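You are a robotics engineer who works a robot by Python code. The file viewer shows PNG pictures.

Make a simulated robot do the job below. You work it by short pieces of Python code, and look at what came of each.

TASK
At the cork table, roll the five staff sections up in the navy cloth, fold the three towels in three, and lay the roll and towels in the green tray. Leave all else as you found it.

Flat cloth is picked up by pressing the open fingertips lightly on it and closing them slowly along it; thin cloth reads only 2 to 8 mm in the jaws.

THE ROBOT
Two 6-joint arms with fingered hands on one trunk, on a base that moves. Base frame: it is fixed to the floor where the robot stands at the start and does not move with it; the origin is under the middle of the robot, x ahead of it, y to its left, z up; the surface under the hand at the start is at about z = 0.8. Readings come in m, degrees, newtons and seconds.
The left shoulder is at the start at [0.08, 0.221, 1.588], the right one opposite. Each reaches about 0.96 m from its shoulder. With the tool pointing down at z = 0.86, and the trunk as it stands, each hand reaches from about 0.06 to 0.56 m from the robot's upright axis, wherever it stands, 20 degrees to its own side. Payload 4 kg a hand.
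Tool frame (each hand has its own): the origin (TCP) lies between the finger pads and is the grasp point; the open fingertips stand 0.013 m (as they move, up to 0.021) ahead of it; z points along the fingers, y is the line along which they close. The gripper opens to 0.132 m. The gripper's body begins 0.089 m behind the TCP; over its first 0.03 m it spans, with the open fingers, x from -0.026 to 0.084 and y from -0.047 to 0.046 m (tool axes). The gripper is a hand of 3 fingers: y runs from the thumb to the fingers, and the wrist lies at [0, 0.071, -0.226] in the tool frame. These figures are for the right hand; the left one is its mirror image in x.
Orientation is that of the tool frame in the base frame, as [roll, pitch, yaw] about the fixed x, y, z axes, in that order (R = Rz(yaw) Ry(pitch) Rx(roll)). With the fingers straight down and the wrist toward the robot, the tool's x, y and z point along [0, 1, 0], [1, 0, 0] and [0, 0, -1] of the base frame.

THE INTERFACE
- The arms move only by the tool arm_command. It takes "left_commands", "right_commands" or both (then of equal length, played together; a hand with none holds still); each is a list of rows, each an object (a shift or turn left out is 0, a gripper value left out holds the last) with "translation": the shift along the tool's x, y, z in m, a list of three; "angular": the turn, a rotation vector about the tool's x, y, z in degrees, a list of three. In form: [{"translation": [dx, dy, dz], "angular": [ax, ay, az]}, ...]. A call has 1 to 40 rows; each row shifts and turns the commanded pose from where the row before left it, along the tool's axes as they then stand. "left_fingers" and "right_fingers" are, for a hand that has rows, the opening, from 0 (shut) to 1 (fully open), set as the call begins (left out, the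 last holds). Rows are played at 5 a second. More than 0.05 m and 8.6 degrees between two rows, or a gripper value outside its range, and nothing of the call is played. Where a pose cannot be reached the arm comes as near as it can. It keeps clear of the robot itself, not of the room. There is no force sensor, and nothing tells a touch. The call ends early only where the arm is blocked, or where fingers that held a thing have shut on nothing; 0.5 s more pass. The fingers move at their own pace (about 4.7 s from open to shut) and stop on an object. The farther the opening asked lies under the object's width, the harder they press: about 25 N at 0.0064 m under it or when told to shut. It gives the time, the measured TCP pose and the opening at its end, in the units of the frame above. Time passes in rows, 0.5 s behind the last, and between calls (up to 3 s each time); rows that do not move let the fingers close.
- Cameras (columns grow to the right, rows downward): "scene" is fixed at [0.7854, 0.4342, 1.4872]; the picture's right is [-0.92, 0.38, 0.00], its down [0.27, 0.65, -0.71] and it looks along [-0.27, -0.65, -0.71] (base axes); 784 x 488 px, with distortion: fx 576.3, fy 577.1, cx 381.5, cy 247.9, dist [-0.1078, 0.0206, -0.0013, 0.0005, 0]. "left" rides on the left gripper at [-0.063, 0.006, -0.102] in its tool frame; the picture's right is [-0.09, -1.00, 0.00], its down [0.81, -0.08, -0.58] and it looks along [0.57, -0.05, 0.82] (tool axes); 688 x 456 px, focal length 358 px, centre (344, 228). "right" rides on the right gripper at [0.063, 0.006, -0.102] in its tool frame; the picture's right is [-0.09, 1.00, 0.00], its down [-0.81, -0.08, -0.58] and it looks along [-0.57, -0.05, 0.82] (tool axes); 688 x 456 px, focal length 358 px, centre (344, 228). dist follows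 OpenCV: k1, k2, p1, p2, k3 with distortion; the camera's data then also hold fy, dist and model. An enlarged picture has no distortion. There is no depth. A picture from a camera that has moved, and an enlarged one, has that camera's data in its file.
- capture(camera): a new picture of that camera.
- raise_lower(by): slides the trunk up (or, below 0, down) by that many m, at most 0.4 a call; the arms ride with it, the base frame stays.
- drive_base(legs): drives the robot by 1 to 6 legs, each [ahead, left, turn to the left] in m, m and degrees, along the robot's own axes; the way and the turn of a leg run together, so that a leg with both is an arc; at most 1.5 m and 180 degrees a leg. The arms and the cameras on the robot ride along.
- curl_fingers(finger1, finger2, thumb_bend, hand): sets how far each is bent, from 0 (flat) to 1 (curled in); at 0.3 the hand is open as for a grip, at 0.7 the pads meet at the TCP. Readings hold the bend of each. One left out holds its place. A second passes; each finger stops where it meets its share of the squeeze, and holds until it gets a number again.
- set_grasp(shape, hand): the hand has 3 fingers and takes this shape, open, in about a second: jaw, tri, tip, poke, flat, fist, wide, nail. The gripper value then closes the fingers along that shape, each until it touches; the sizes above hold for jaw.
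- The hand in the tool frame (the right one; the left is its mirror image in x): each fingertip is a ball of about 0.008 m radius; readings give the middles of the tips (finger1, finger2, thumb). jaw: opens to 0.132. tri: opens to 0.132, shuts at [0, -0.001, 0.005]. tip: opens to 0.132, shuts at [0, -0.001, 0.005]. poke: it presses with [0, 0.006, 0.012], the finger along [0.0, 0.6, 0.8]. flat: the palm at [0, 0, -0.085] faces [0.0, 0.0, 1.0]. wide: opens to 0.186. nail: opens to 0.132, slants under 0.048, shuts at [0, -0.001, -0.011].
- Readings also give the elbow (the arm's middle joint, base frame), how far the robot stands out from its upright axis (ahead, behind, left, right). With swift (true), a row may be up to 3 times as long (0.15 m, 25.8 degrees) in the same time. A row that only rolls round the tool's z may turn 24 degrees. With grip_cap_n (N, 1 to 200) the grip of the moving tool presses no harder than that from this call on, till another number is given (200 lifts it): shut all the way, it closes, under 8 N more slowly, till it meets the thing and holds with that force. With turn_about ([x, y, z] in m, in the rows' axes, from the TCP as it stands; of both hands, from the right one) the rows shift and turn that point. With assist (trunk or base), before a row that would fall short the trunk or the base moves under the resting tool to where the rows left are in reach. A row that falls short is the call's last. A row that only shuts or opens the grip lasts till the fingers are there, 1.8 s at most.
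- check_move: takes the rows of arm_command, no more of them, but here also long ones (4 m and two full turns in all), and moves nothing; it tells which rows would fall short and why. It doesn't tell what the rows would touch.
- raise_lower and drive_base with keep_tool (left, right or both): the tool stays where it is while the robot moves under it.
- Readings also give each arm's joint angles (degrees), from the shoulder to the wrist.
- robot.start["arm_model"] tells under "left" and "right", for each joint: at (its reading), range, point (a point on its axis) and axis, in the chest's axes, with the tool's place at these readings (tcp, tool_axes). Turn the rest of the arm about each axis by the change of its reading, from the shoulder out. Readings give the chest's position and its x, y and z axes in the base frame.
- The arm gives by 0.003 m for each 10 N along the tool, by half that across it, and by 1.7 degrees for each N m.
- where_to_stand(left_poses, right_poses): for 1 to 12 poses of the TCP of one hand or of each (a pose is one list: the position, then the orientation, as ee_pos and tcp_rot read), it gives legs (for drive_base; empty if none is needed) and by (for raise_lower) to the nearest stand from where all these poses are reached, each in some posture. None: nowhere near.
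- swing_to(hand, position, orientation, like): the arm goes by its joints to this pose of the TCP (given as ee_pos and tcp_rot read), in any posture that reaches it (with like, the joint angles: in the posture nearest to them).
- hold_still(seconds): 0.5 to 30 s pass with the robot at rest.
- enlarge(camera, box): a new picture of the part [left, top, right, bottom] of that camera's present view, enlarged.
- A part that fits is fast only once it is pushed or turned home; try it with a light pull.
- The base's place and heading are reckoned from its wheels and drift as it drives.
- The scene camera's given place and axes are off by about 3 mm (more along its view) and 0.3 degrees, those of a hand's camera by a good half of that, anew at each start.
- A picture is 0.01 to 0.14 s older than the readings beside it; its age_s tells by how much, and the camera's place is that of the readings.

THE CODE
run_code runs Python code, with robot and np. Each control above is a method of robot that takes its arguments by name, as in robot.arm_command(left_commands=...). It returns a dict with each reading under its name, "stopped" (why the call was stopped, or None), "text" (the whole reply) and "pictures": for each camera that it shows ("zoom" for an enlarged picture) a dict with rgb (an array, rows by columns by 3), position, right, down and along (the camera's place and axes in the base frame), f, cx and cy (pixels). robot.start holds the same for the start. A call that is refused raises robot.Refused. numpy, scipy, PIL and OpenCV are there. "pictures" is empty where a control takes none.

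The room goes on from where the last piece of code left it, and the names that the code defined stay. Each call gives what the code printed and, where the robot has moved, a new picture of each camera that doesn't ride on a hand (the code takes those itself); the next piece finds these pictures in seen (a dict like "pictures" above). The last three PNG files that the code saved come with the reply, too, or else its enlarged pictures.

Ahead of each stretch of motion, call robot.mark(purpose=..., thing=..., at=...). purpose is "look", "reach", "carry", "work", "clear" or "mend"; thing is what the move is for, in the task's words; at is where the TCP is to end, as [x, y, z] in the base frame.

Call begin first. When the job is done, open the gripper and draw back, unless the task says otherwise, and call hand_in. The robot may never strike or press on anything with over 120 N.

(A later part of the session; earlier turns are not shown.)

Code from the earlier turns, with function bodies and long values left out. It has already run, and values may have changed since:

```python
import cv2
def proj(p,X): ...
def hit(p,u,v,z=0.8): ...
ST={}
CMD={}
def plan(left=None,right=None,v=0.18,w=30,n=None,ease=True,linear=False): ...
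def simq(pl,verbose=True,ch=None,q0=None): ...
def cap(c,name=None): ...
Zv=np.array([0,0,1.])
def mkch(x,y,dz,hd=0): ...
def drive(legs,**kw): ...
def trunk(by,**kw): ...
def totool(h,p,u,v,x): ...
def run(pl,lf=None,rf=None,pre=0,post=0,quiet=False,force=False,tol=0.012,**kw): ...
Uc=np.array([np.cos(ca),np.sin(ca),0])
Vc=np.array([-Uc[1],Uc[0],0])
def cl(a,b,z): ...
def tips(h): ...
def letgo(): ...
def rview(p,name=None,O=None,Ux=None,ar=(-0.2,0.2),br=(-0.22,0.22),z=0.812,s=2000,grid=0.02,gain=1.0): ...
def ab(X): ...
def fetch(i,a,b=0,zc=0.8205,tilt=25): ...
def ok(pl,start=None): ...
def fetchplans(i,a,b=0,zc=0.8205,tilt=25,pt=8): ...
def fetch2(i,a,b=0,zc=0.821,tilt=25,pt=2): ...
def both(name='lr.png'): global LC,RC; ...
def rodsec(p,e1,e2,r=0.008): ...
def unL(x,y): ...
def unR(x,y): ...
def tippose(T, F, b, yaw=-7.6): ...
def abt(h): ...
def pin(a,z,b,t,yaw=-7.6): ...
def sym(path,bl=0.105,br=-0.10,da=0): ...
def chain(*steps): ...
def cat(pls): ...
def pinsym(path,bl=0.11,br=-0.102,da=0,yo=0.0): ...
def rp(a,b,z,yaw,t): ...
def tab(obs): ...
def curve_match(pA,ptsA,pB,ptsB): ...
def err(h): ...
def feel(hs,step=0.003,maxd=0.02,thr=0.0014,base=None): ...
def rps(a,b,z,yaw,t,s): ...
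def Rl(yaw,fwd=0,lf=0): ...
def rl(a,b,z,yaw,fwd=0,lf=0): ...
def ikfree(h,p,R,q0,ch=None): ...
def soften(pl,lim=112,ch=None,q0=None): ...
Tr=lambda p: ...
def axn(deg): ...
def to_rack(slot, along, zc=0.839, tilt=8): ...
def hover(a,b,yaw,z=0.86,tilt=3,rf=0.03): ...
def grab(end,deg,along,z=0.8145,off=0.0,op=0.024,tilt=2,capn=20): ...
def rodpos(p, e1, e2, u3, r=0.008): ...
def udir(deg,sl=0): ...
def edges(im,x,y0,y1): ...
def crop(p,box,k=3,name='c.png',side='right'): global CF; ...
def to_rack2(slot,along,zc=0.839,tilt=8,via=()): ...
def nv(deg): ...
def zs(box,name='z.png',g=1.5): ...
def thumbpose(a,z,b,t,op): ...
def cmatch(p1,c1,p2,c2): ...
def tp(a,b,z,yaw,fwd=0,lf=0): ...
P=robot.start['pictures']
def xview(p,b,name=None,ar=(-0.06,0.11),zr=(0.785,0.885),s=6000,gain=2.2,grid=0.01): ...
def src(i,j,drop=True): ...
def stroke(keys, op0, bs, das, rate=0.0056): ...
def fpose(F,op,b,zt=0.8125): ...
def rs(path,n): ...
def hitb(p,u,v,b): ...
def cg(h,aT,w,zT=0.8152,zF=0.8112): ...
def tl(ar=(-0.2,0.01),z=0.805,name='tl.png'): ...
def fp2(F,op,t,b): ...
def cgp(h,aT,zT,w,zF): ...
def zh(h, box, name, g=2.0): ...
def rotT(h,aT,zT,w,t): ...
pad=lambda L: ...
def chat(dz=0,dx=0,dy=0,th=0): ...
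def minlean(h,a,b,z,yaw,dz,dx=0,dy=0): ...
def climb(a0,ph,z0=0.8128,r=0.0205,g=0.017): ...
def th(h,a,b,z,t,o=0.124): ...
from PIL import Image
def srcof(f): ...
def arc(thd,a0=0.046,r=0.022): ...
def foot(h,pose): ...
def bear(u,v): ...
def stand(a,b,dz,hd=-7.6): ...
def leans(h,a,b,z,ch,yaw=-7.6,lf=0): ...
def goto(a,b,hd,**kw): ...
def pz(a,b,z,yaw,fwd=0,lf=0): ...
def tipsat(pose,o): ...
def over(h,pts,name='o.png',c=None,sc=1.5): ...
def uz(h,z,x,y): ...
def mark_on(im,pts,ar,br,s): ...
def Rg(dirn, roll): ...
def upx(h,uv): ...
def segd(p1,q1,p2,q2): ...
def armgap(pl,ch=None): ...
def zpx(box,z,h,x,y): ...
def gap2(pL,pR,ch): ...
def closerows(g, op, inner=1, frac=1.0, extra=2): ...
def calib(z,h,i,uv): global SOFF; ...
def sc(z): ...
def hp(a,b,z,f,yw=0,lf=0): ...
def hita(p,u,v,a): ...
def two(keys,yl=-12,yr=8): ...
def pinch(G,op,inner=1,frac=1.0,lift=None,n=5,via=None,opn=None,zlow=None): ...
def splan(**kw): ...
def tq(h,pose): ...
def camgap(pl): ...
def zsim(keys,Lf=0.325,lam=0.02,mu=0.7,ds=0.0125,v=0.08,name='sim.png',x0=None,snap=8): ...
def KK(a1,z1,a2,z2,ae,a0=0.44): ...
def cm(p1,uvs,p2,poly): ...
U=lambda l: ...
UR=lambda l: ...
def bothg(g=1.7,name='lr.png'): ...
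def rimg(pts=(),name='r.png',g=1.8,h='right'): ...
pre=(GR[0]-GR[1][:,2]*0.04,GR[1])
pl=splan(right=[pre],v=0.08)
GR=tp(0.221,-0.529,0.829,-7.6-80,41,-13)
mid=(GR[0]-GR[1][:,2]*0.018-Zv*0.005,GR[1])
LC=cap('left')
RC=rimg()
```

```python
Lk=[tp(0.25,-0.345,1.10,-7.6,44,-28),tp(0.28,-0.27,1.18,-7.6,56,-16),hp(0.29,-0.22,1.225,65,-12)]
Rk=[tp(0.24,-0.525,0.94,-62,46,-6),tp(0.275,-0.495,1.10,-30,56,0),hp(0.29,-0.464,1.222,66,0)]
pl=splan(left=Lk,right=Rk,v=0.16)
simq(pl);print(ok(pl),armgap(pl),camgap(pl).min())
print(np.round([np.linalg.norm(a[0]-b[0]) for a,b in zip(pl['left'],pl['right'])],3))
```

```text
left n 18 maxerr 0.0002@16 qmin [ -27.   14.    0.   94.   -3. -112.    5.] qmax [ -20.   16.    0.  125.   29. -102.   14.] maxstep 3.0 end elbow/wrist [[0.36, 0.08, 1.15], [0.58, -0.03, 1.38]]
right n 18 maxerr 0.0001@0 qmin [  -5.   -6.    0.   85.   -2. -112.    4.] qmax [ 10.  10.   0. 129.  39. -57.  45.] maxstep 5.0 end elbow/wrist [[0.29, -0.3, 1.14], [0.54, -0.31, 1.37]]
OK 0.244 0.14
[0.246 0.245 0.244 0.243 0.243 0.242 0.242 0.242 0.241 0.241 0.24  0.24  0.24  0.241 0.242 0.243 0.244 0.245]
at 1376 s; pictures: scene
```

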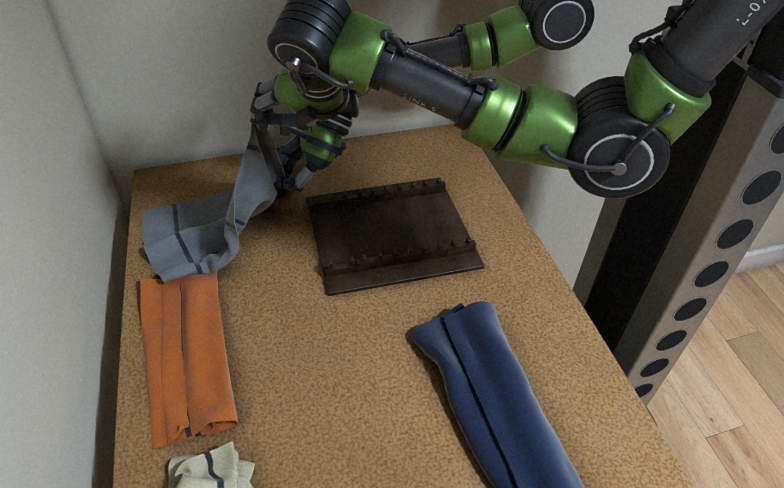

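```python
Lk=[tp(0.25,-0.37,1.10,-7.6,44,-30),tp(0.285,-0.335,1.18,-7.6,56,-20),hp(0.30,-0.31,1.23,67,-18)]
Rk=[tp(0.24,-0.553,0.94,-62,46,-6),tp(0.28,-0.562,1.10,-30,56,0),hp(0.30,-0.555,1.225,68,-4)]
pl=splan(left=Lk,right=Rk,v=0.16)
s=ok(pl);print(s,armgap(pl),camgap(pl).min(),max(np.linalg.norm(a[0]-b[0]) for a,b in zip(pl['left'],pl['right'])))
robot.mark(purpose='work',thing='grey towel',at=pl['left'][-1][0].round(3).tolist())
run(pl);print(ST['left_fingertips'],ST['right_fingertips'])
bothg()
```

```text
OK 0.244 0.147 0.24653842630260286
t 1380.5 stopped None base [0.1393, -0.0719, -7.4] chest z 1.5013
  left [ 0.751 -0.188  1.234] [112.8, 0.1, 64.4] w 0.0 q [-28.4, 19.5, 0.0, 118.1, -5.0, -110.5, 7.5] err [-0.5 -1.8  1.7]
  right [ 0.718 -0.427  1.228] [111.9, -0.1, 78.4] w 0.0 q [7.0, 11.3, 0.0, 128.9, 1.6, -111.9, -2.0] err [-1.4  2.4  1.5]
[[-0.012, 0.0, 0.0038], [0.0117, 0.0014, 0.005], [-0.0003, -0.002, 0.0033]] [[0.0123, 0.0013, 0.0055], [-0.0123, 0.002, 0.0057], [-0.0006, -0.0054, 0.0037]]
at 1381 s; pictures: scene, lr.png
```

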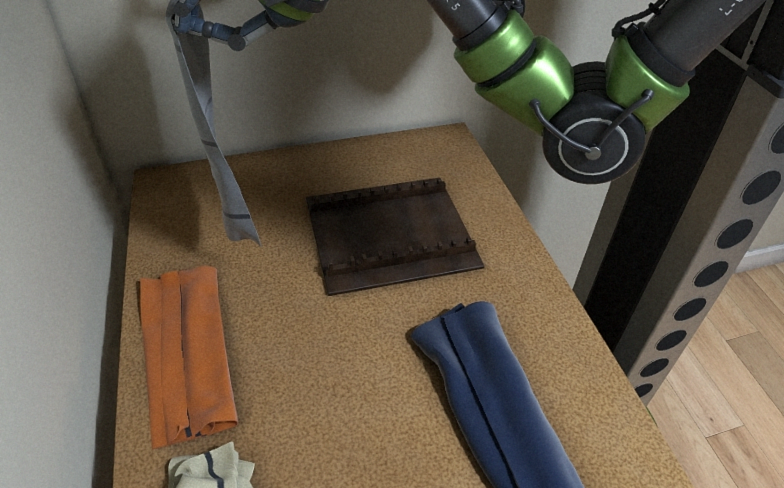

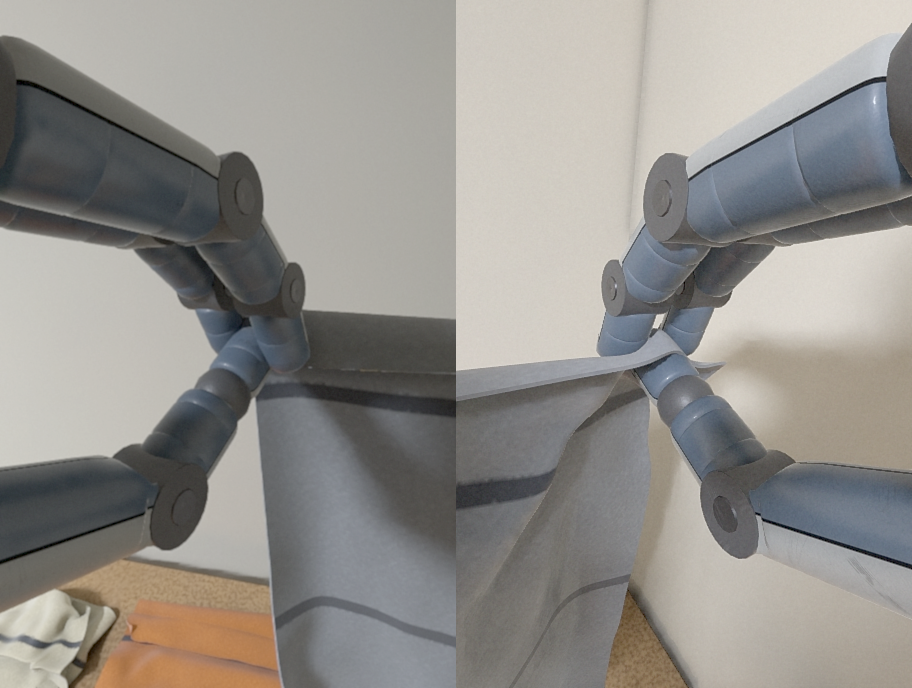

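```python
Z=zs([150,0,300,260],'z.png',2.0);Zs=sc(Z)
ZL=zh('left',(230,290,456,688),'zl.png',2.0)
ZR=zh('right',(456,290,720,688),'zr.png',1.6)
print(abt('left'),abt('right'))
```

```text
[[0.295, -0.323, 1.2322], [0.3039, -0.3009, 1.233], [0.2974, -0.3115, 1.2306]] [[0.3001, -0.5406, 1.2276], [0.2988, -0.5652, 1.2281], [0.295, -0.5532, 1.222]]
at 1384 s; pictures: z.png, zl.png, zr.png
```

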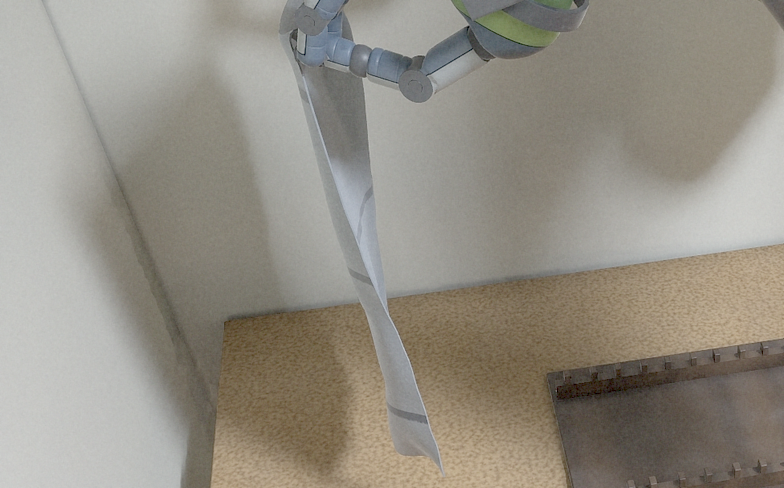

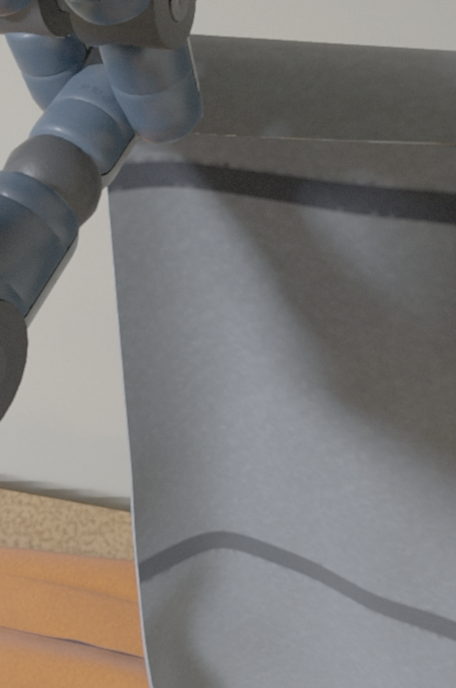

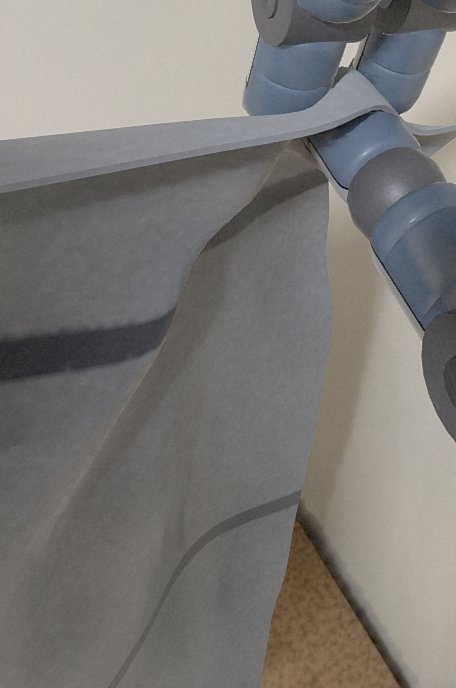

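```python
print('L mid',tab([(Zs,372,281),(ZL,*uz('left',ZL,141,571))]))
print('L s1',tab([(Zs,308,98),(ZL,*uz('left',ZL,110,177))]))
print('R mid',tab([(Zs,372,192),(ZR,*uz('right',ZR,298,500))]))
for a in(0.30,0.31,0.32): print(a,'Rmid',hita(ZR,*uz('right',ZR,298,500),a).round(3),'Rs1',hita(ZR,*uz('right',ZR,326,180),a).round(3))
print('corner',[hitb(Zs,443,475,b).round(3).tolist() for b in(-0.32,-0.33,-0.34)])
```

```text
L mid (array([ 0.299, -0.302,  1.079]), np.float64(0.0001))
L s1 (array([ 0.309, -0.306,  1.207]), np.float64(0.0))
R mid (array([ 0.324, -0.584,  1.007]), np.float64(0.0274))
0.3 Rmid [ 0.3   -0.556  1.104] Rs1 [ 0.3   -0.552  1.206]
0.31 Rmid [ 0.31  -0.563  1.086] Rs1 [ 0.31  -0.56   1.199]
0.32 Rmid [ 0.32  -0.571  1.069] Rs1 [ 0.32  -0.567  1.192]
corner [[0.284, -0.32, 0.873], [0.284, -0.33, 0.863], [0.285, -0.34, 0.853]]
at 1384 s; pictures: none, as the robot has not moved
```

```python
K=[(0.275,1.165),(0.255,1.141),(0.196,1.128),(0.151,1.106),(0.076,1.038),(0.143,1.038),(0.233,0.974),(0.298,0.892),(0.258,0.892),(0.215,0.883),(0.18,0.86),(0.165,0.826)]
for lam in(0.018,0.025): print(lam,{k:np.round(v,3).tolist() for k,v in zsim([(a+0.16,z) for a,z in K],Lf=0.343,lam=lam,snap=14,ds=0.01,name=None)[0].items()})
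BL,BR=0.09,-0.151
for ba,cz in((-0.33,1.50),(-0.33,1.58),(-0.37,1.50),(-0.37,1.55)):
    ch=stand(ba,-0.12,cz-1.558);print('base',ba,cz)
    for a,z in(K[0],K[4],K[7],K[-1]): print('  ',a,z,leans('left',a,BL,z,ch,-7.6-10),leans('right',a,BR,z,ch,-7.6+10))
```

```text
0.018 {'hem': 0.406, 'f1': 0.285, 's1': 0.121, 'f2': 0.406, 's2': 0.242, 'end': [0.325, 0.826], 'ht': 0.007}
0.025 {'hem': 0.41, 'f1': 0.302, 's1': 0.111, 'f2': 0.419, 's2': 0.242, 'end': [0.325, 0.826], 'ht': 0.024}
base -0.33 1.5
   0.275 1.165 (60, 88) (64, 88)
   0.076 1.038 (44, 88) (52, 88)
   0.298 0.892 (4, 88) (12, 88)
   0.165 0.826 (12, 88) (-8, 88)
base -0.33 1.58
   0.275 1.165 (52, 88) (52, 88)
   0.076 1.038 (36, 88) (36, 88)
   0.298 0.892 (16, 88) (24, 88)
   0.165 0.826 (0, 88) (8, 84)
base -0.37 1.5
   0.275 1.165 (60, 88) (60, 88)
   0.076 1.038 (44, 88) (48, 88)
   0.298 0.892 (12, 88) (20, 88)
   0.165 0.826 (-4, 88) (0, 88)
base -0.37 1.55
   0.275 1.165 (52, 88) (52, 88)
   0.076 1.038 (40, 88) (40, 88)
   0.298 0.892 (20, 88) (28, 88)
   0.165 0.826 (4, 88) (12, 88)
at 1384 s; pictures: none, as the robot has not moved
```

```python
robot.mark(purpose='carry',thing='grey towel',at=cl(0.285,BL,1.18).round(3).tolist())
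goto(-0.345,-0.12,-7.6)
pl=splan(left=[hp(0.285,BL,1.187,64,-10)],right=[hp(0.285,BR,1.183,66,10)],v=0.14)
simq(pl);print(ok(pl),armgap(pl),np.round([np.linalg.norm(a[0]-b[0]) for a,b in zip(pl['left'],pl['right'])],3))
run(pl)
bothg()
```

```text
leg [-0.018  0.157 -0.2  ]
t 1385.9 stopped None base [0.1384, 0.0923, -7.6] chest z 1.5013
  left [ 0.753 -0.026  1.234] [112.7, 0.2, 64.3] w 0.0 q [-28.4, 19.4, 0.0, 118.2, -5.0, -110.5, 7.5] err [0. 0. 0.]
  right [ 0.719 -0.266  1.229] [111.8, 0.0, 78.2] w 0.0 q [6.9, 11.3, 0.0, 128.9, 1.6, -111.9, -1.9] err [0. 0. 0.]
took 5.4 [-0.349 -0.114  0.   ]
left n 12 maxerr 0.0001@0 qmin [ -28.   11.    0.  118.   -5. -111.   -9.] qmax [   2.   19.    0.  124.    5. -110.    7.] maxstep 3.0 end elbow/wrist [[0.36, 0.29, 1.14], [0.63, 0.26, 1.35]]
right n 12 maxerr 0.0001@0 qmin [ -22.   10.    0.  118.   -5. -111.   -2.] qmax [   6.   13.    0.  128.    1. -106.    9.] maxstep 3.0 end elbow/wrist [[0.31, -0.11, 1.15], [0.58, -0.04, 1.34]]
OK 0.264 [0.242 0.242 0.242 0.242 0.242 0.242 0.242 0.243 0.243 0.243 0.243 0.243]
t 1389.0 stopped None base [0.1383, 0.0921, -7.6] chest z 1.5013
  left [0.789 0.209 1.19 ] [115.8, 0.0, 72.0] w 0.0 q [2.2, 10.5, 0.0, 124.2, 5.4, -110.8, -9.5] err [-0.3 -2.5  0.9]
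  right [ 0.758 -0.027  1.186] [113.9, 0.1, 92.5] w 0.0 q [-22.8, 13.0, 0.0, 118.7, -5.8, -106.0, 9.7] err [0.2 1.2 1.2]
at 1389 s; pictures: scene, lr.png
```

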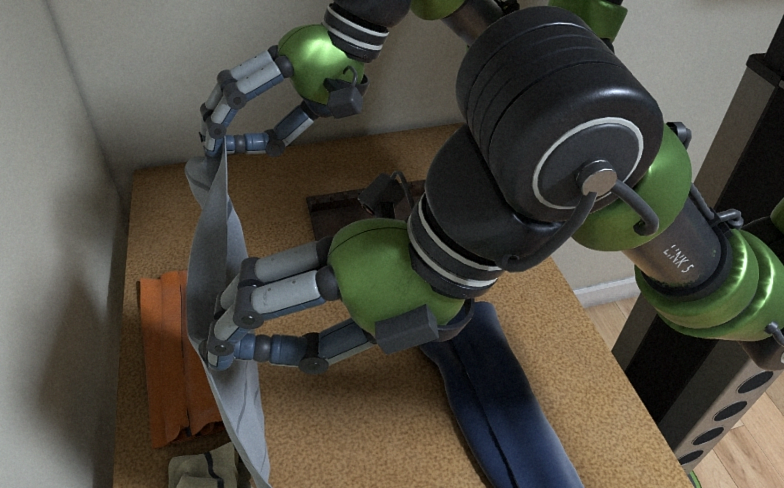

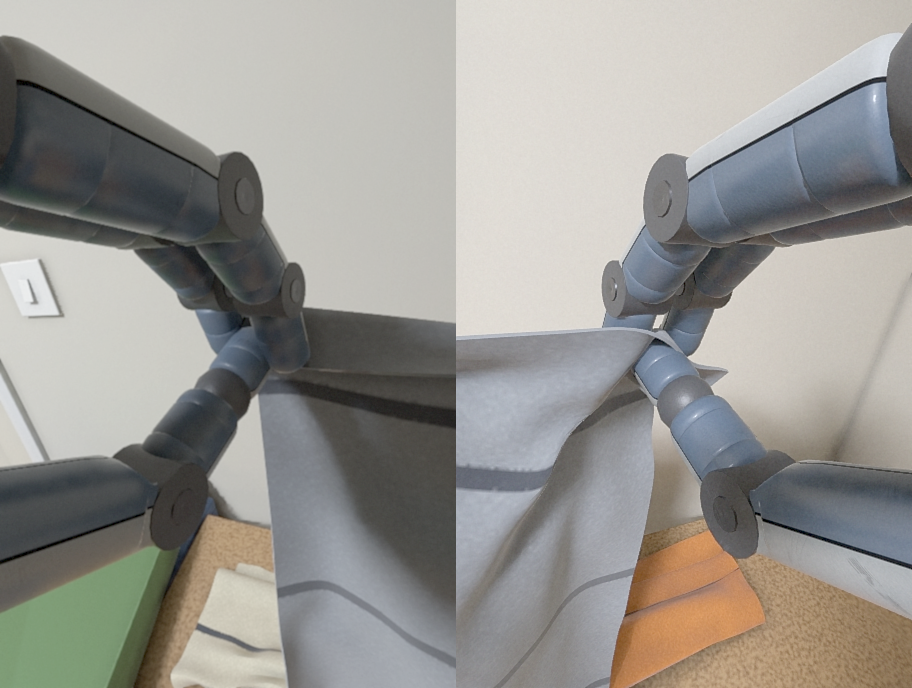

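```python
BL,BR=0.09,-0.147
pl=splan(**two([(0.28,1.163,63),(0.26,1.141,62),(0.198,1.128,61),(0.153,1.106,59),(0.078,1.038,54)],-10,8),v=0.09)
simq(pl);s=ok(pl);print(s,armgap(pl))
if s=='OK':
    robot.mark(purpose='work',thing='grey towel',at=pl['left'][-1][0].round(3).tolist())
    run(pl)
    Z=zs([200,280,500,488],'z.png',1.8);bothg()
```

```text
left n 19 maxerr 0.0002@17 qmin [   2.  -26.    0.  122.    3. -110.  -12.] qmax [  2.  11.   0. 137.   5. -97.  -9.] maxstep 2.0 end elbow/wrist [[0.12, 0.31, 1.15], [0.45, 0.28, 1.23]]
right n 19 maxerr 0.0002@17 qmin [ -40.  -16.    0.  116.   -8. -107.   10.] qmax [ -22.   13.    0.  130.   -5. -101.   29.] maxstep 2.0 end elbow/wrist [[0.13, -0.17, 1.13], [0.41, 0.0, 1.23]]
OK 0.264
t 1395.1 stopped None base [0.1383, 0.0921, -7.6] chest z 1.5013
  left [0.585 0.237 1.043] [125.6, -0.3, 72.4] w 0.0 q [2.3, -26.5, 0.0, 136.8, 2.8, -96.1, -11.7] err [-0.1 -2.   1.7]
  right [0.554 0.003 1.042] [125.8, 0.1, 90.5] w 0.0 q [-40.2, -15.8, 0.0, 129.3, -7.7, -101.2, 29.7] err [0.4 0.2 1.3]
at 1395 s; pictures: scene, z.png, lr.png
```

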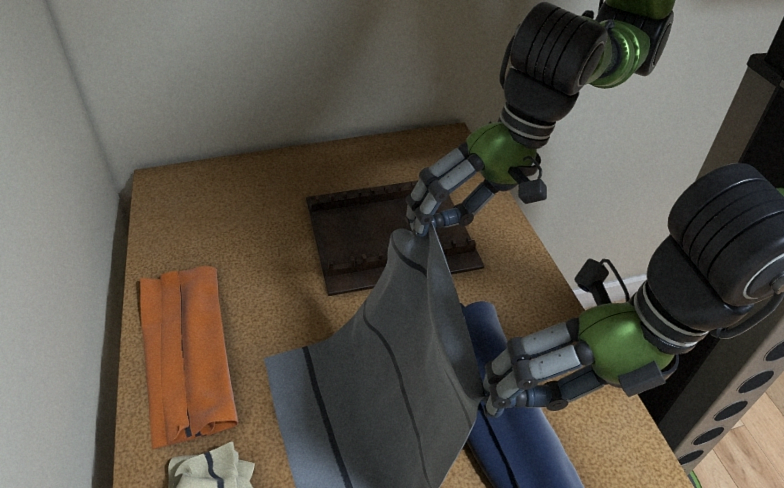

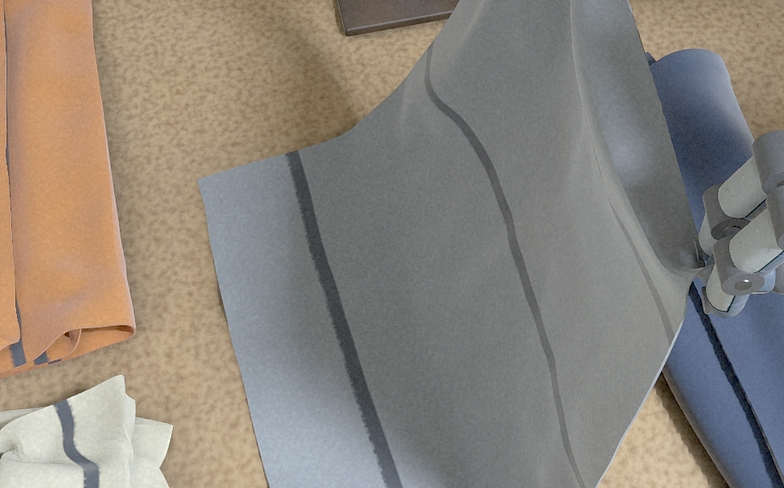

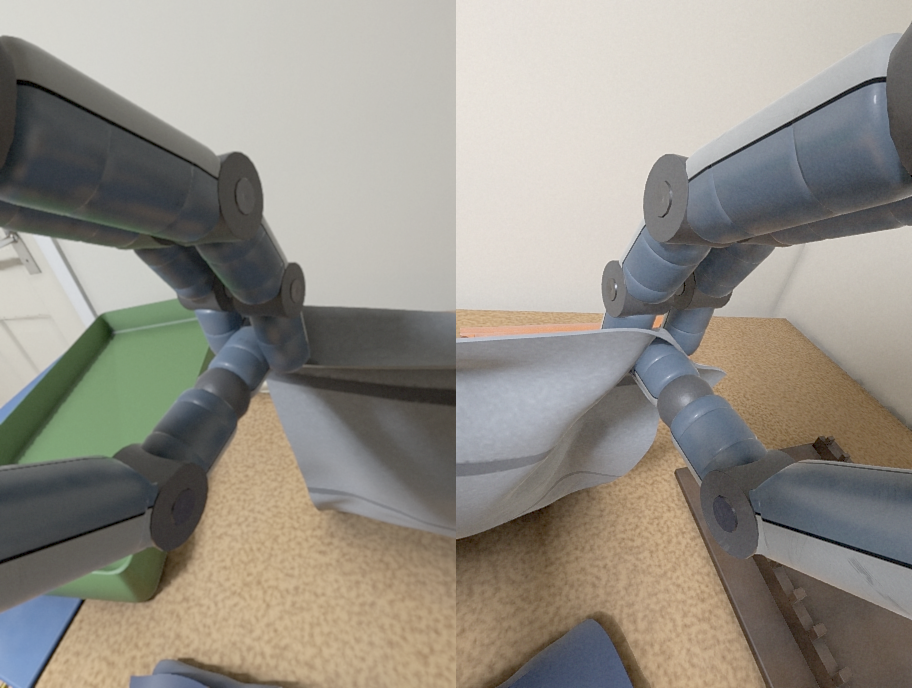

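```python
X=tips('left')[2];print(np.round(proj(Z,X),1),np.round(proj(Z,tips('left')[1]),1))
Zs=sc(Z)
for uv in[(200,178),(230,320),(268,486),(292,152),(395,486),(350,131)]: print(uv,ab(hit(Zs,*uv,0.803)).round(3))
K2=[(0.28,1.163),(0.26,1.141),(0.198,1.128),(0.153,1.106),(0.078,1.038),(0.15,1.036),(0.24,0.972),(0.305,0.89),(0.265,0.89),(0.222,0.882),(0.187,0.86),(0.172,0.826)]
for lam in(0.018,0.022,0.025): print(lam,{k:np.round(v,3).tolist() for k,v in zsim(K2,Lf=0.343,lam=lam,snap=14,ds=0.008,name=None)[0].items()})
```

```text
[749.3 277. ] [748.9 303.7]
(200, 178) [ 0.288 -0.176  0.803]
(230, 320) [ 0.283 -0.075  0.803]
(268, 486) [0.276 0.023 0.803]
(292, 152) [ 0.23  -0.181  0.803]
(395, 486) [0.213 0.04  0.803]
(350, 131) [ 0.191 -0.187  0.803]
0.018 {'hem': 0.249, 'f1': 0.146, 's1': 0.104, 'f2': 0.264, 's2': 0.231, 'end': [0.172, 0.826], 'ht': 0.015}
0.022 {'hem': 0.25, 'f1': 0.148, 's1': 0.112, 'f2': 0.262, 's2': 0.239, 'end': [0.172, 0.826], 'ht': 0.021}
0.025 {'hem': 0.252, 'f1': 0.148, 's1': 0.112, 'f2': 0.264, 's2': 0.239, 'end': [0.172, 0.826], 'ht': 0.025}
at 1395 s; pictures: none, as the robot has not moved
```

```python
for mu in(1.2,2.0):
    K2=[(0.28,1.163),(0.26,1.141),(0.198,1.128),(0.153,1.106),(0.078,1.038),(0.17,1.033),(0.262,0.97),(0.325,0.888),(0.287,0.888),(0.244,0.88),(0.209,0.858),(0.195,0.826)]
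    print(mu,{k:np.round(v,3).tolist() for k,v in zsim(K2,Lf=0.343,lam=0.022,mu=mu,snap=14,ds=0.008,name=None)[0].items()})
def two2(keys,sk=0.004,yl=-10,yr=8): return dict(left=[hp(a-sk,BL,z,f,yl) for a,z,f in keys],right=[hp(a+sk,BR,z,f,yr) for a,z,f in keys])
pl=splan(**two2([(0.17,1.033,50),(0.262,0.97,46),(0.325,0.888,44)]),v=0.09)
print(ok(pl),armgap(pl))
robot.mark(purpose='work',thing='grey towel',at=pl['left'][-1][0].round(3).tolist())
run(pl)
Z=zs([150,280,450,488],'z.png',1.8);bothg()
```

```text
1.2 {'hem': 0.26, 'f1': 0.161, 's1': 0.104, 'f2': 0.286, 's2': 0.239, 'end': [0.195, 0.826], 'ht': 0.02}
2.0 {'hem': 0.268, 'f1': 0.164, 's1': 0.112, 'f2': 0.283, 's2': 0.239, 'end': [0.195, 0.826], 'ht': 0.022}
OK 0.26
t 1399.8 stopped None base [0.1383, 0.0921, -7.6] chest z 1.5013
  left [0.827 0.206 0.893] [135.6, 0.0, 72.2] w 0.0 q [0.5, 15.3, 0.0, 73.7, 0.8, -84.6, -10.6] err [ 0.4 -1.   1.7]
  right [ 0.803 -0.029  0.893] [135.9, -0.1, 90.8] w 0.0 q [-19.9, 22.3, 0.0, 63.5, -0.8, -81.6, 11.5] err [0.1 1.4 1.3]
at 1400 s; pictures: scene, z.png, lr.png
```

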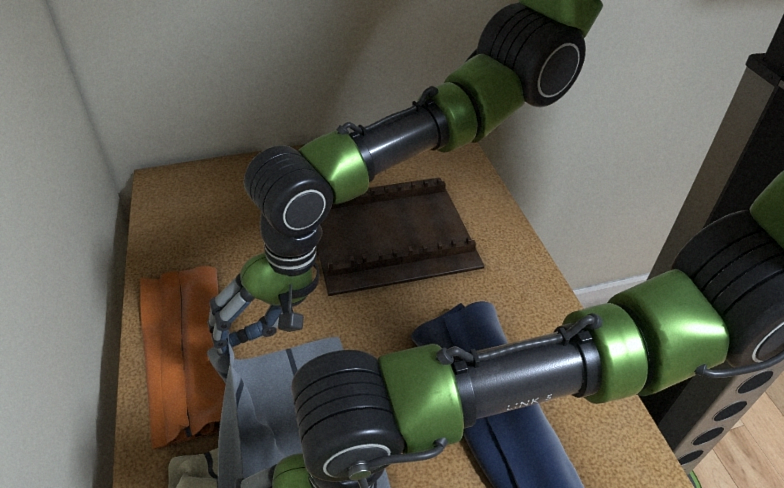

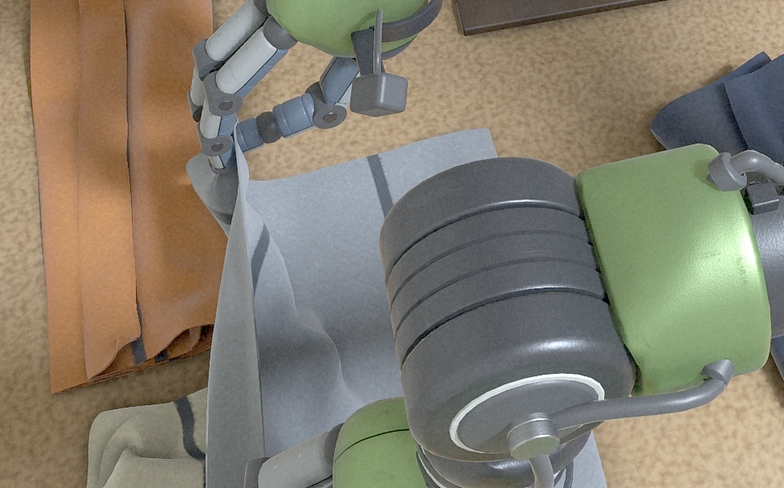

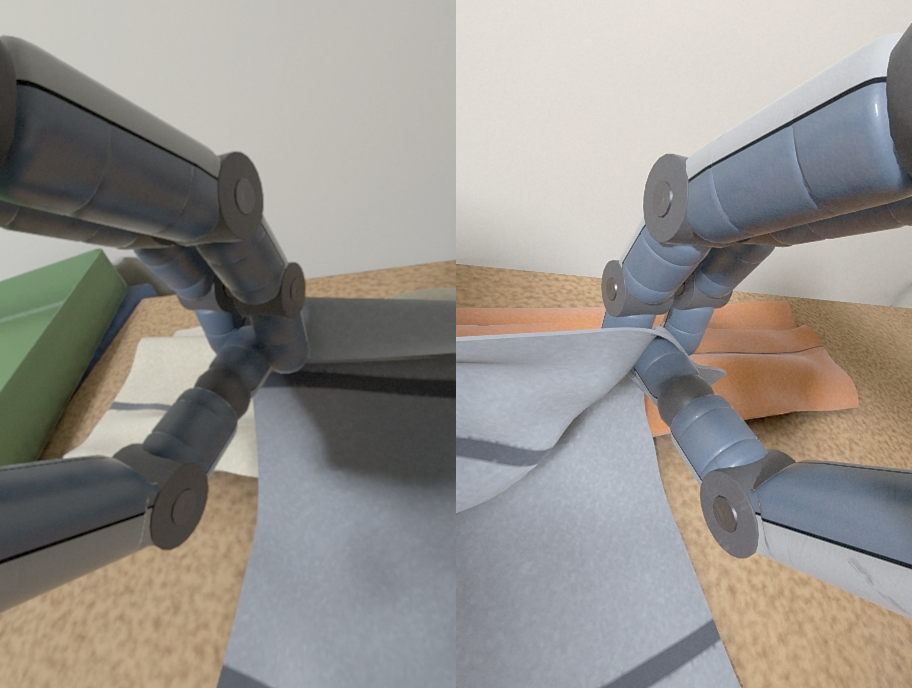

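```python
Zs=sc(Z)
for n_,uv,z in[('fold R',(487,129),0.808),('fold L',(607,486),0.808),('mid stripe R',(375,156),0.807)]: print(n_,ab(hit(Zs,*uv,z)).round(3))
print('mid stripe L',ab(hit(LC,*unL(225,675),0.808)).round(3),'R',ab(hit(RC,*unR(717,630),0.808)).round(3))
```

```text
fold R [ 0.179 -0.181  0.808]
fold L [0.166 0.057 0.808]
mid stripe R [ 0.252 -0.18   0.807]
mid stripe L [0.236 0.105 0.808] R [ 0.25  -0.176  0.808]
at 1400 s; pictures: none, as the robot has not moved
```

```python
pl=splan(**two2([(0.288,0.886,41),(0.247,0.878,38),(0.212,0.856,35),(0.203,0.828,34)],sk=0.004),v=0.07,w=14)
print(ok(pl),armgap(pl))
robot.mark(purpose='work',thing='grey towel',at=pl['left'][-1][0].round(3).tolist())
run(pl)
Z=zs([200,280,450,488],'z.png',1.8);bothg()
```

```text
OK 0.255
t 1403.1 stopped None base [0.1383, 0.0921, -7.6] chest z 1.5013
  left [0.707 0.222 0.833] [145.8, -0.2, 72.3] w 0.0 q [-0.5, 3.0, 0.0, 81.9, -1.1, -90.4, -9.4] err [ 0.5 -1.2  0.9]
  right [ 0.683 -0.013  0.834] [145.7, 0.1, 90.6] w 0.0 q [-24.3, 10.6, 0.0, 72.4, 1.4, -88.5, 15.9] err [0.8 1.1 1.4]
at 1403 s; pictures: scene, z.png, lr.png
```

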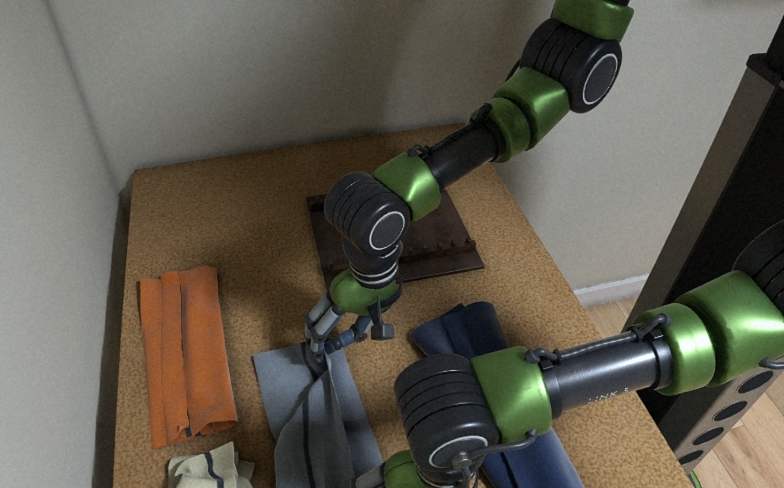

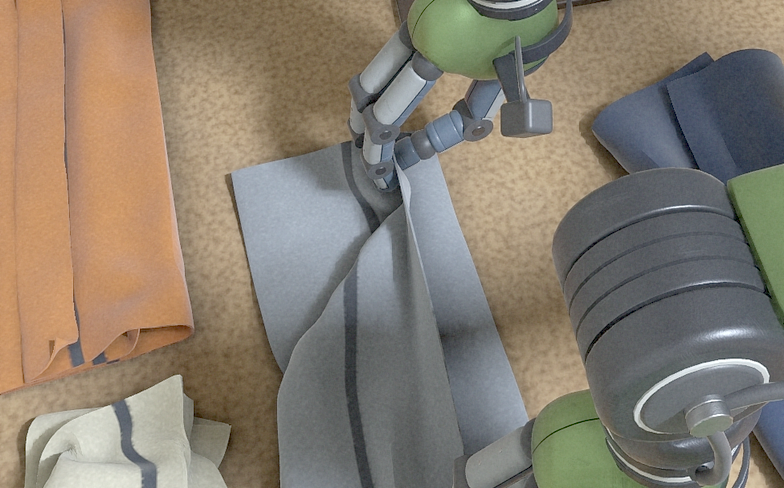

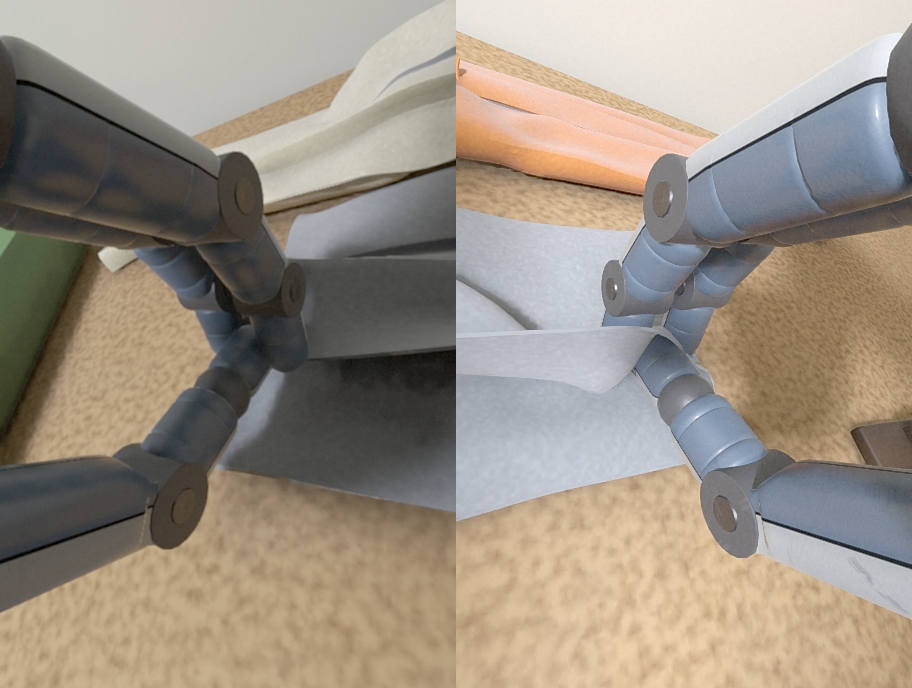

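```python
Zs=sc(Z)
for n_,uv,z in[('far R',(232,175),0.81),('far mid',(277,380),0.81),('far L',(280,486),0.815),('stripe R',(347,145),0.812),('stripe mid',(350,300),0.83),('stripe L',(365,486),0.825),('near R',(440,150),0.808),('near L',(527,418),0.808)]: print(n_,ab(hit(Zs,*uv,z)).round(3))
print('L far',ab(hit(LC,*unL(298,215),0.812)).round(3),'L near',ab(hit(LC,*unL(222,468),0.806)).round(3))
```

```text
far R [ 0.303 -0.178  0.81 ]
far mid [ 0.293 -0.037  0.81 ]
far L [0.299 0.022 0.815]
stripe R [ 0.231 -0.18   0.812]
stripe mid [ 0.247 -0.063  0.83 ]
stripe L [0.257 0.038 0.825]
near R [ 0.175 -0.164  0.808]
near L [0.167 0.017 0.808]
L far [0.292 0.092 0.812] L near [0.162 0.104 0.806]
at 1403 s; pictures: none, as the robot has not moved
```

```python
p1,p2,p3=chain(dict(left=[hp(0.178,BL,0.824,38,-10)],right=[hp(0.197,BR,0.825,38,4)],n=4),
  dict(left=[hp(0.166,BL+0.003,0.831,38,-10)],right=[hp(0.186,BR-0.003,0.833,38,4)],n=5,ease=False),
  dict(left=[hp(0.135,BL+0.005,0.855,38,-10),hp(0.11,BL+0.005,0.93,38,-10)],right=[hp(0.155,BR-0.005,0.856,38,4),hp(0.13,BR-0.01,0.93,38,4)],v=0.14))
print(ok(cat([p1,p2,p3])))
robot.mark(purpose='work',thing='grey towel',at=p1['left'][-1][0].round(3).tolist())
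run(p1,quiet=True)
robot.mark(purpose='clear',thing='grey towel',at=p3['left'][-1][0].round(3).tolist())
run(cat([p2,p3]),0.04,0.04)
Z=zs([120,260,450,488],'z.png',1.8);bothg(1.4)
```

```text
OK
t 1407.1 stopped None base [0.1384, 0.0921, -7.6] chest z 1.5013
  left [0.618 0.239 0.935] [141.9, -0.2, 72.6] w 0.0409 q [0.8, -13.7, 0.0, 114.8, -0.5, -102.8, -10.7] err [ 0.2 -0.7  0.9]
  right [ 0.604 -0.014  0.934] [142.2, -0.2, 86.4] w 0.0407 q [-29.1, -3.8, 0.0, 105.4, 1.1, -103.4, 25.3] err [-0.3 -0.6  0.3]
at 1407 s; pictures: scene, z.png, lr.png
```

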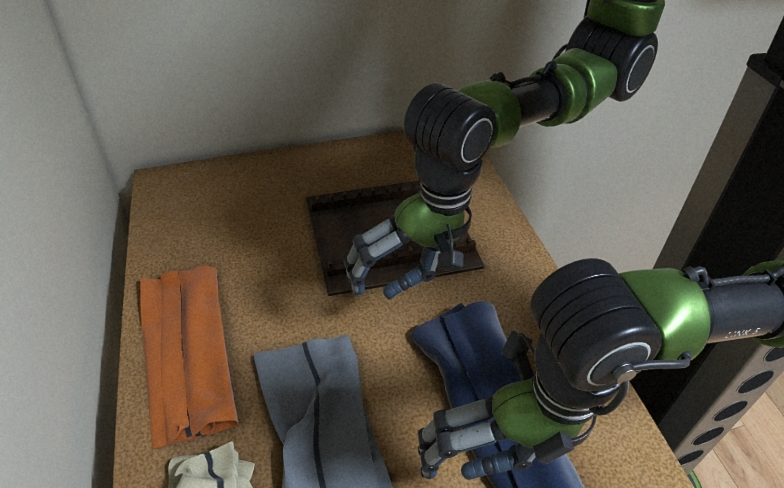

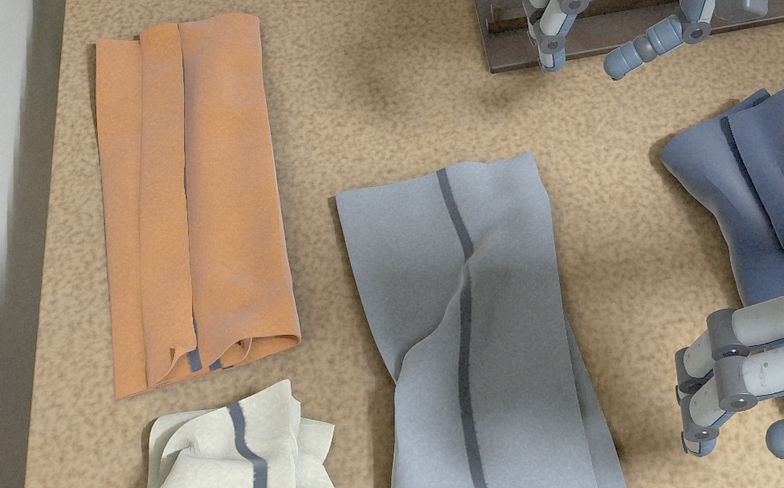

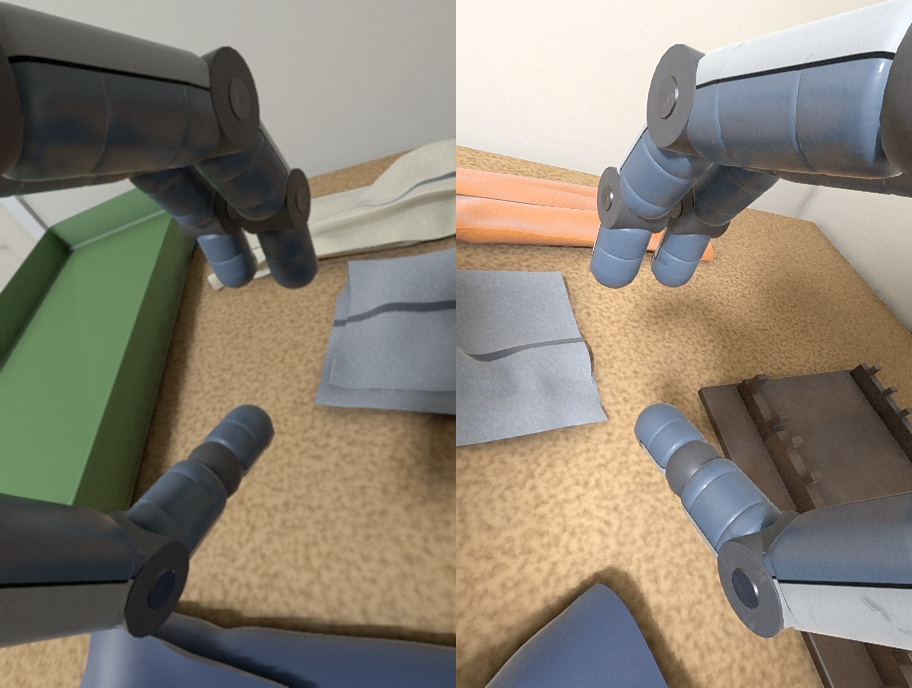

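```python
print({k:v for k,v in ST.items() if 'stand' in k or 'out' in k})
print({k:v for k,v in robot.start.items() if ('stand' in k or 'out' in k) })
Image.fromarray((255*(P['scene']['rgb']/255.)**(1/1.5)).astype(np.uint8)).resize((1176,732),Image.LANCZOS).save('p0.png')
Z=zs([600,330,784,488],'z.png',1.8)
import os,glob;print(sorted(glob.glob('*.png')))
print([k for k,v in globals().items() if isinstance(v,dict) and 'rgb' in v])
```

```text
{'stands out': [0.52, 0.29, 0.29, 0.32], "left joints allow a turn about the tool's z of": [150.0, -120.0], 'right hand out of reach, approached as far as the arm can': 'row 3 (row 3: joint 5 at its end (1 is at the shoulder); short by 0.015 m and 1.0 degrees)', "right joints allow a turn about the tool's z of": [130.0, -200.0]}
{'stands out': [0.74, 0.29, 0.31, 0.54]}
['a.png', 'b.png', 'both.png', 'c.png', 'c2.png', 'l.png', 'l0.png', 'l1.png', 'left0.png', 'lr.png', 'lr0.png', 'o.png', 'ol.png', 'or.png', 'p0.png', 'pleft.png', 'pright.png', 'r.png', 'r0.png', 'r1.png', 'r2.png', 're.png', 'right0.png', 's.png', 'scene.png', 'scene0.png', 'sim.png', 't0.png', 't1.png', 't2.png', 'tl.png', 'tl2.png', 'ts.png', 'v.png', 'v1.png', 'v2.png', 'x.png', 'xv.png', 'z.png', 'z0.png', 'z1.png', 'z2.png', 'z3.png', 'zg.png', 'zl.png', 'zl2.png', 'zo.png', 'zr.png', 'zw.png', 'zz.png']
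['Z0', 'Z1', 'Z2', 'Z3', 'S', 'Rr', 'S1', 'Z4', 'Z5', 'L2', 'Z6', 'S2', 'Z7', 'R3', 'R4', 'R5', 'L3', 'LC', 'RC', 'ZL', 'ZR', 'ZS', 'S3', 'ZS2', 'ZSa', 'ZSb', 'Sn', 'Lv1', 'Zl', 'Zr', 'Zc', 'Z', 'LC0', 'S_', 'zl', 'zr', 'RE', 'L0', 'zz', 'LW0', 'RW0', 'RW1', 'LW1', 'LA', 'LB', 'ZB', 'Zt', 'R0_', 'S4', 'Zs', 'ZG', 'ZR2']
at 1407 s; pictures: p0.png, z.png
```

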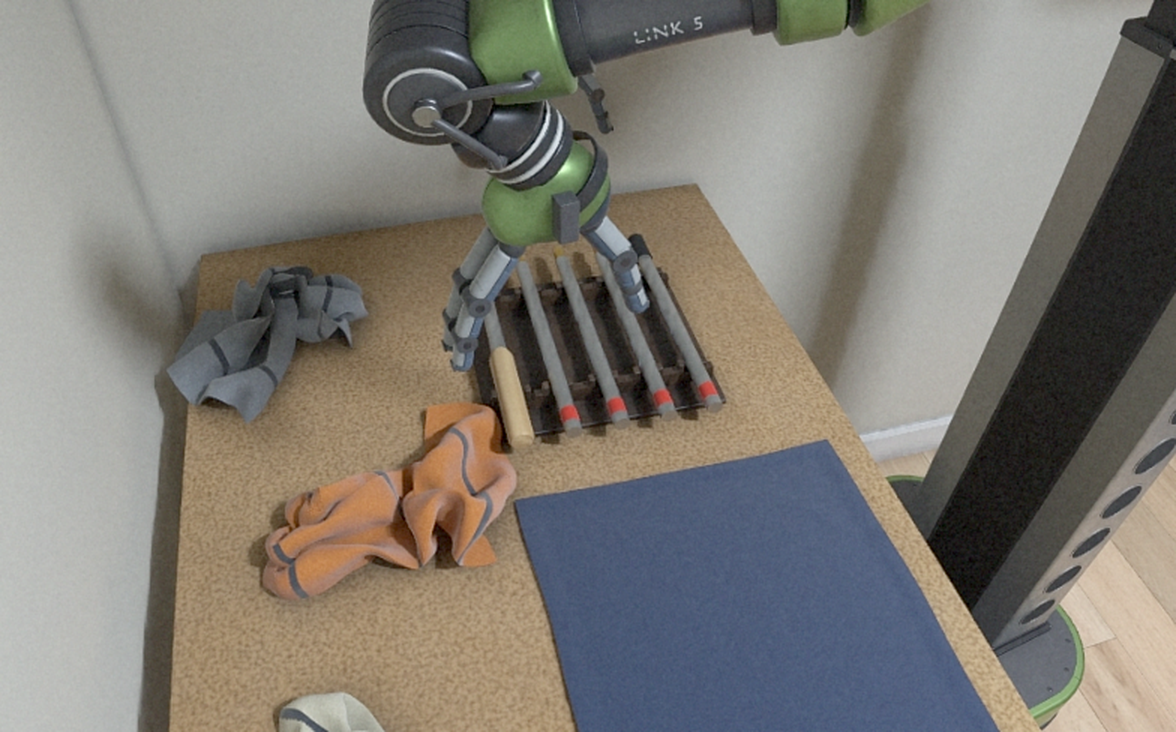

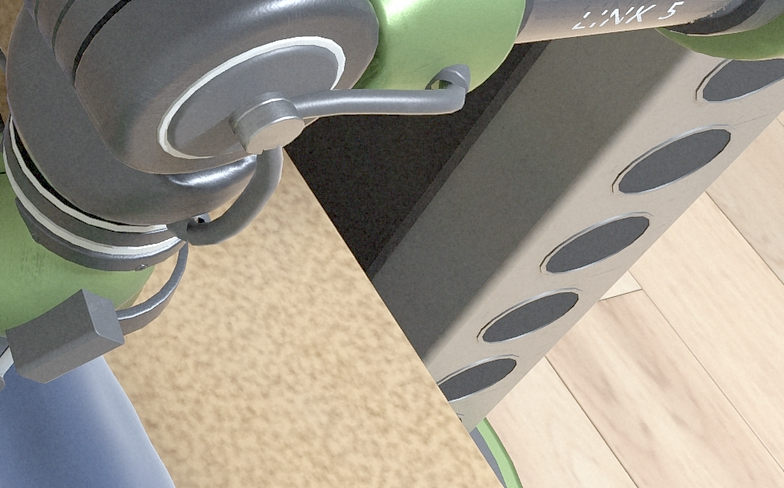

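```python
S0=P['scene']
pts=[(1058,606),(1075,625),(1085,655),(1078,688),(1058,710),(1036,722),(888,478),(905,476),(922,478)]
for z in(0.15,0.2,0.25,0.3,0.35):
    print(z,[hit(S0,u/1.5,v/1.5,z)[:2].round(2).tolist() for u,v in pts])
print('pillar foot',[[hit(S0,u/1.5,v/1.5,z)[:2].round(3).tolist() for u,v in[(993,645),(1050,625)]] for z in(0.2,0.25,0.3)])
print(ST['chest position'],[k for k in ST if 'chest' in k])
Image.fromarray((255*(S0['rgb'][280:488,560:784]/255.)**(1/1.8)).astype(np.uint8)).resize((896,832),Image.LANCZOS).save('p0.png')
```

```text
0.15 [[-0.3, 0.07], [-0.3, 0.12], [-0.28, 0.17], [-0.22, 0.21], [-0.16, 0.22], [-0.11, 0.22], [-0.19, -0.29], [-0.23, -0.28], [-0.25, -0.26]]
0.2 [[-0.26, 0.09], [-0.26, 0.13], [-0.24, 0.18], [-0.18, 0.22], [-0.12, 0.23], [-0.08, 0.23], [-0.15, -0.26], [-0.19, -0.25], [-0.22, -0.24]]
0.25 [[-0.22, 0.1], [-0.22, 0.14], [-0.2, 0.19], [-0.14, 0.23], [-0.09, 0.24], [-0.04, 0.24], [-0.12, -0.23], [-0.15, -0.23], [-0.18, -0.21]]
0.3 [[-0.18, 0.11], [-0.18, 0.15], [-0.16, 0.2], [-0.11, 0.23], [-0.05, 0.25], [-0.01, 0.25], [-0.08, -0.21], [-0.11, -0.2], [-0.14, -0.18]]
0.35 [[-0.14, 0.13], [-0.14, 0.16], [-0.12, 0.21], [-0.07, 0.24], [-0.02, 0.25], [0.02, 0.25], [-0.04, -0.18], [-0.07, -0.17], [-0.1, -0.16]]
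pillar foot [[[-0.104, 0.097], [-0.22, 0.11]], [[-0.07, 0.11], [-0.181, 0.122]], [[-0.035, 0.123], [-0.142, 0.135]]]
[0.1416, 0.0901, 1.5013] ['chest position', 'chest axes']
at 1407 s; pictures: p0.png
```

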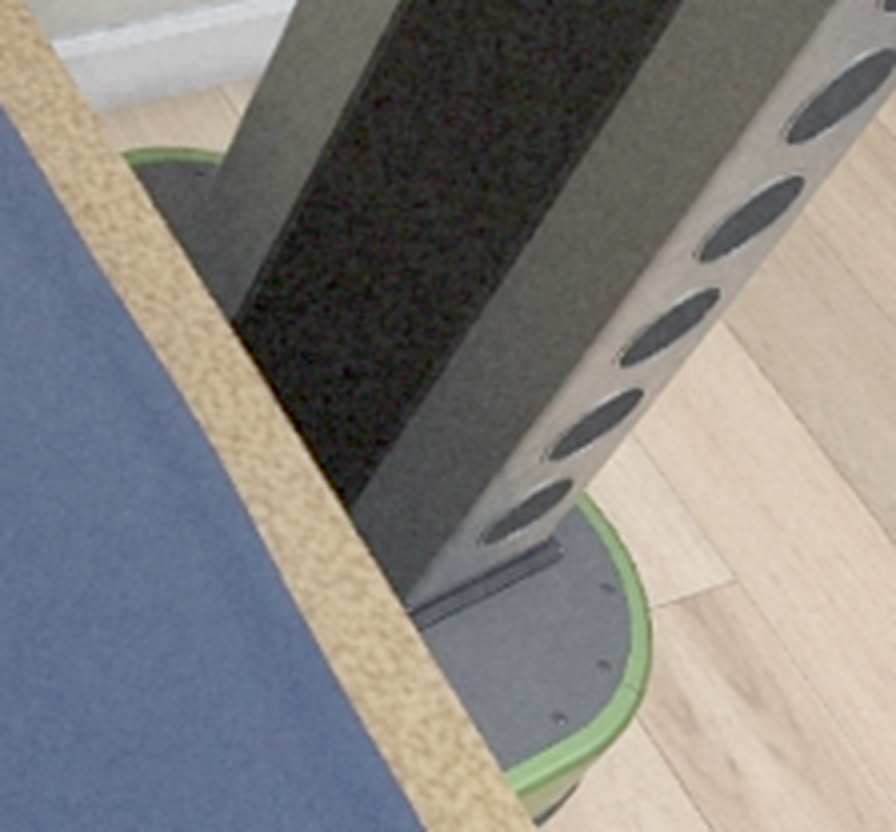

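```python
names=['Rr','L2','R3','R4','R5','L3','Lv1','LC0','RE','L0','LW0','RW0','RW1','LW1','LA','LB','R0_','S1','S2','S3','S4','Sn','S_','Zt']
W=Image.new('RGB',(6*260,4*175))
for i,n in enumerate(names):
    im=Image.fromarray((255*(globals()[n]['rgb']/255.)**(1/1.5)).astype(np.uint8)).resize((260,172));a=np.array(im);cv2.putText(a,n,(3,14),0,0.5,(255,0,0),2);W.paste(Image.fromarray(a),((i%6)*260,(i//6)*175))
W.save('v.png')
print(hit(P['left'],*unL(20,675),0.23).round(2),hit(P['left'],*unL(20,675),0).round(2))
```

```text
[-1.31  1.72  0.23] [-1.8   2.18  0.  ]
at 1407 s; pictures: v.png
```

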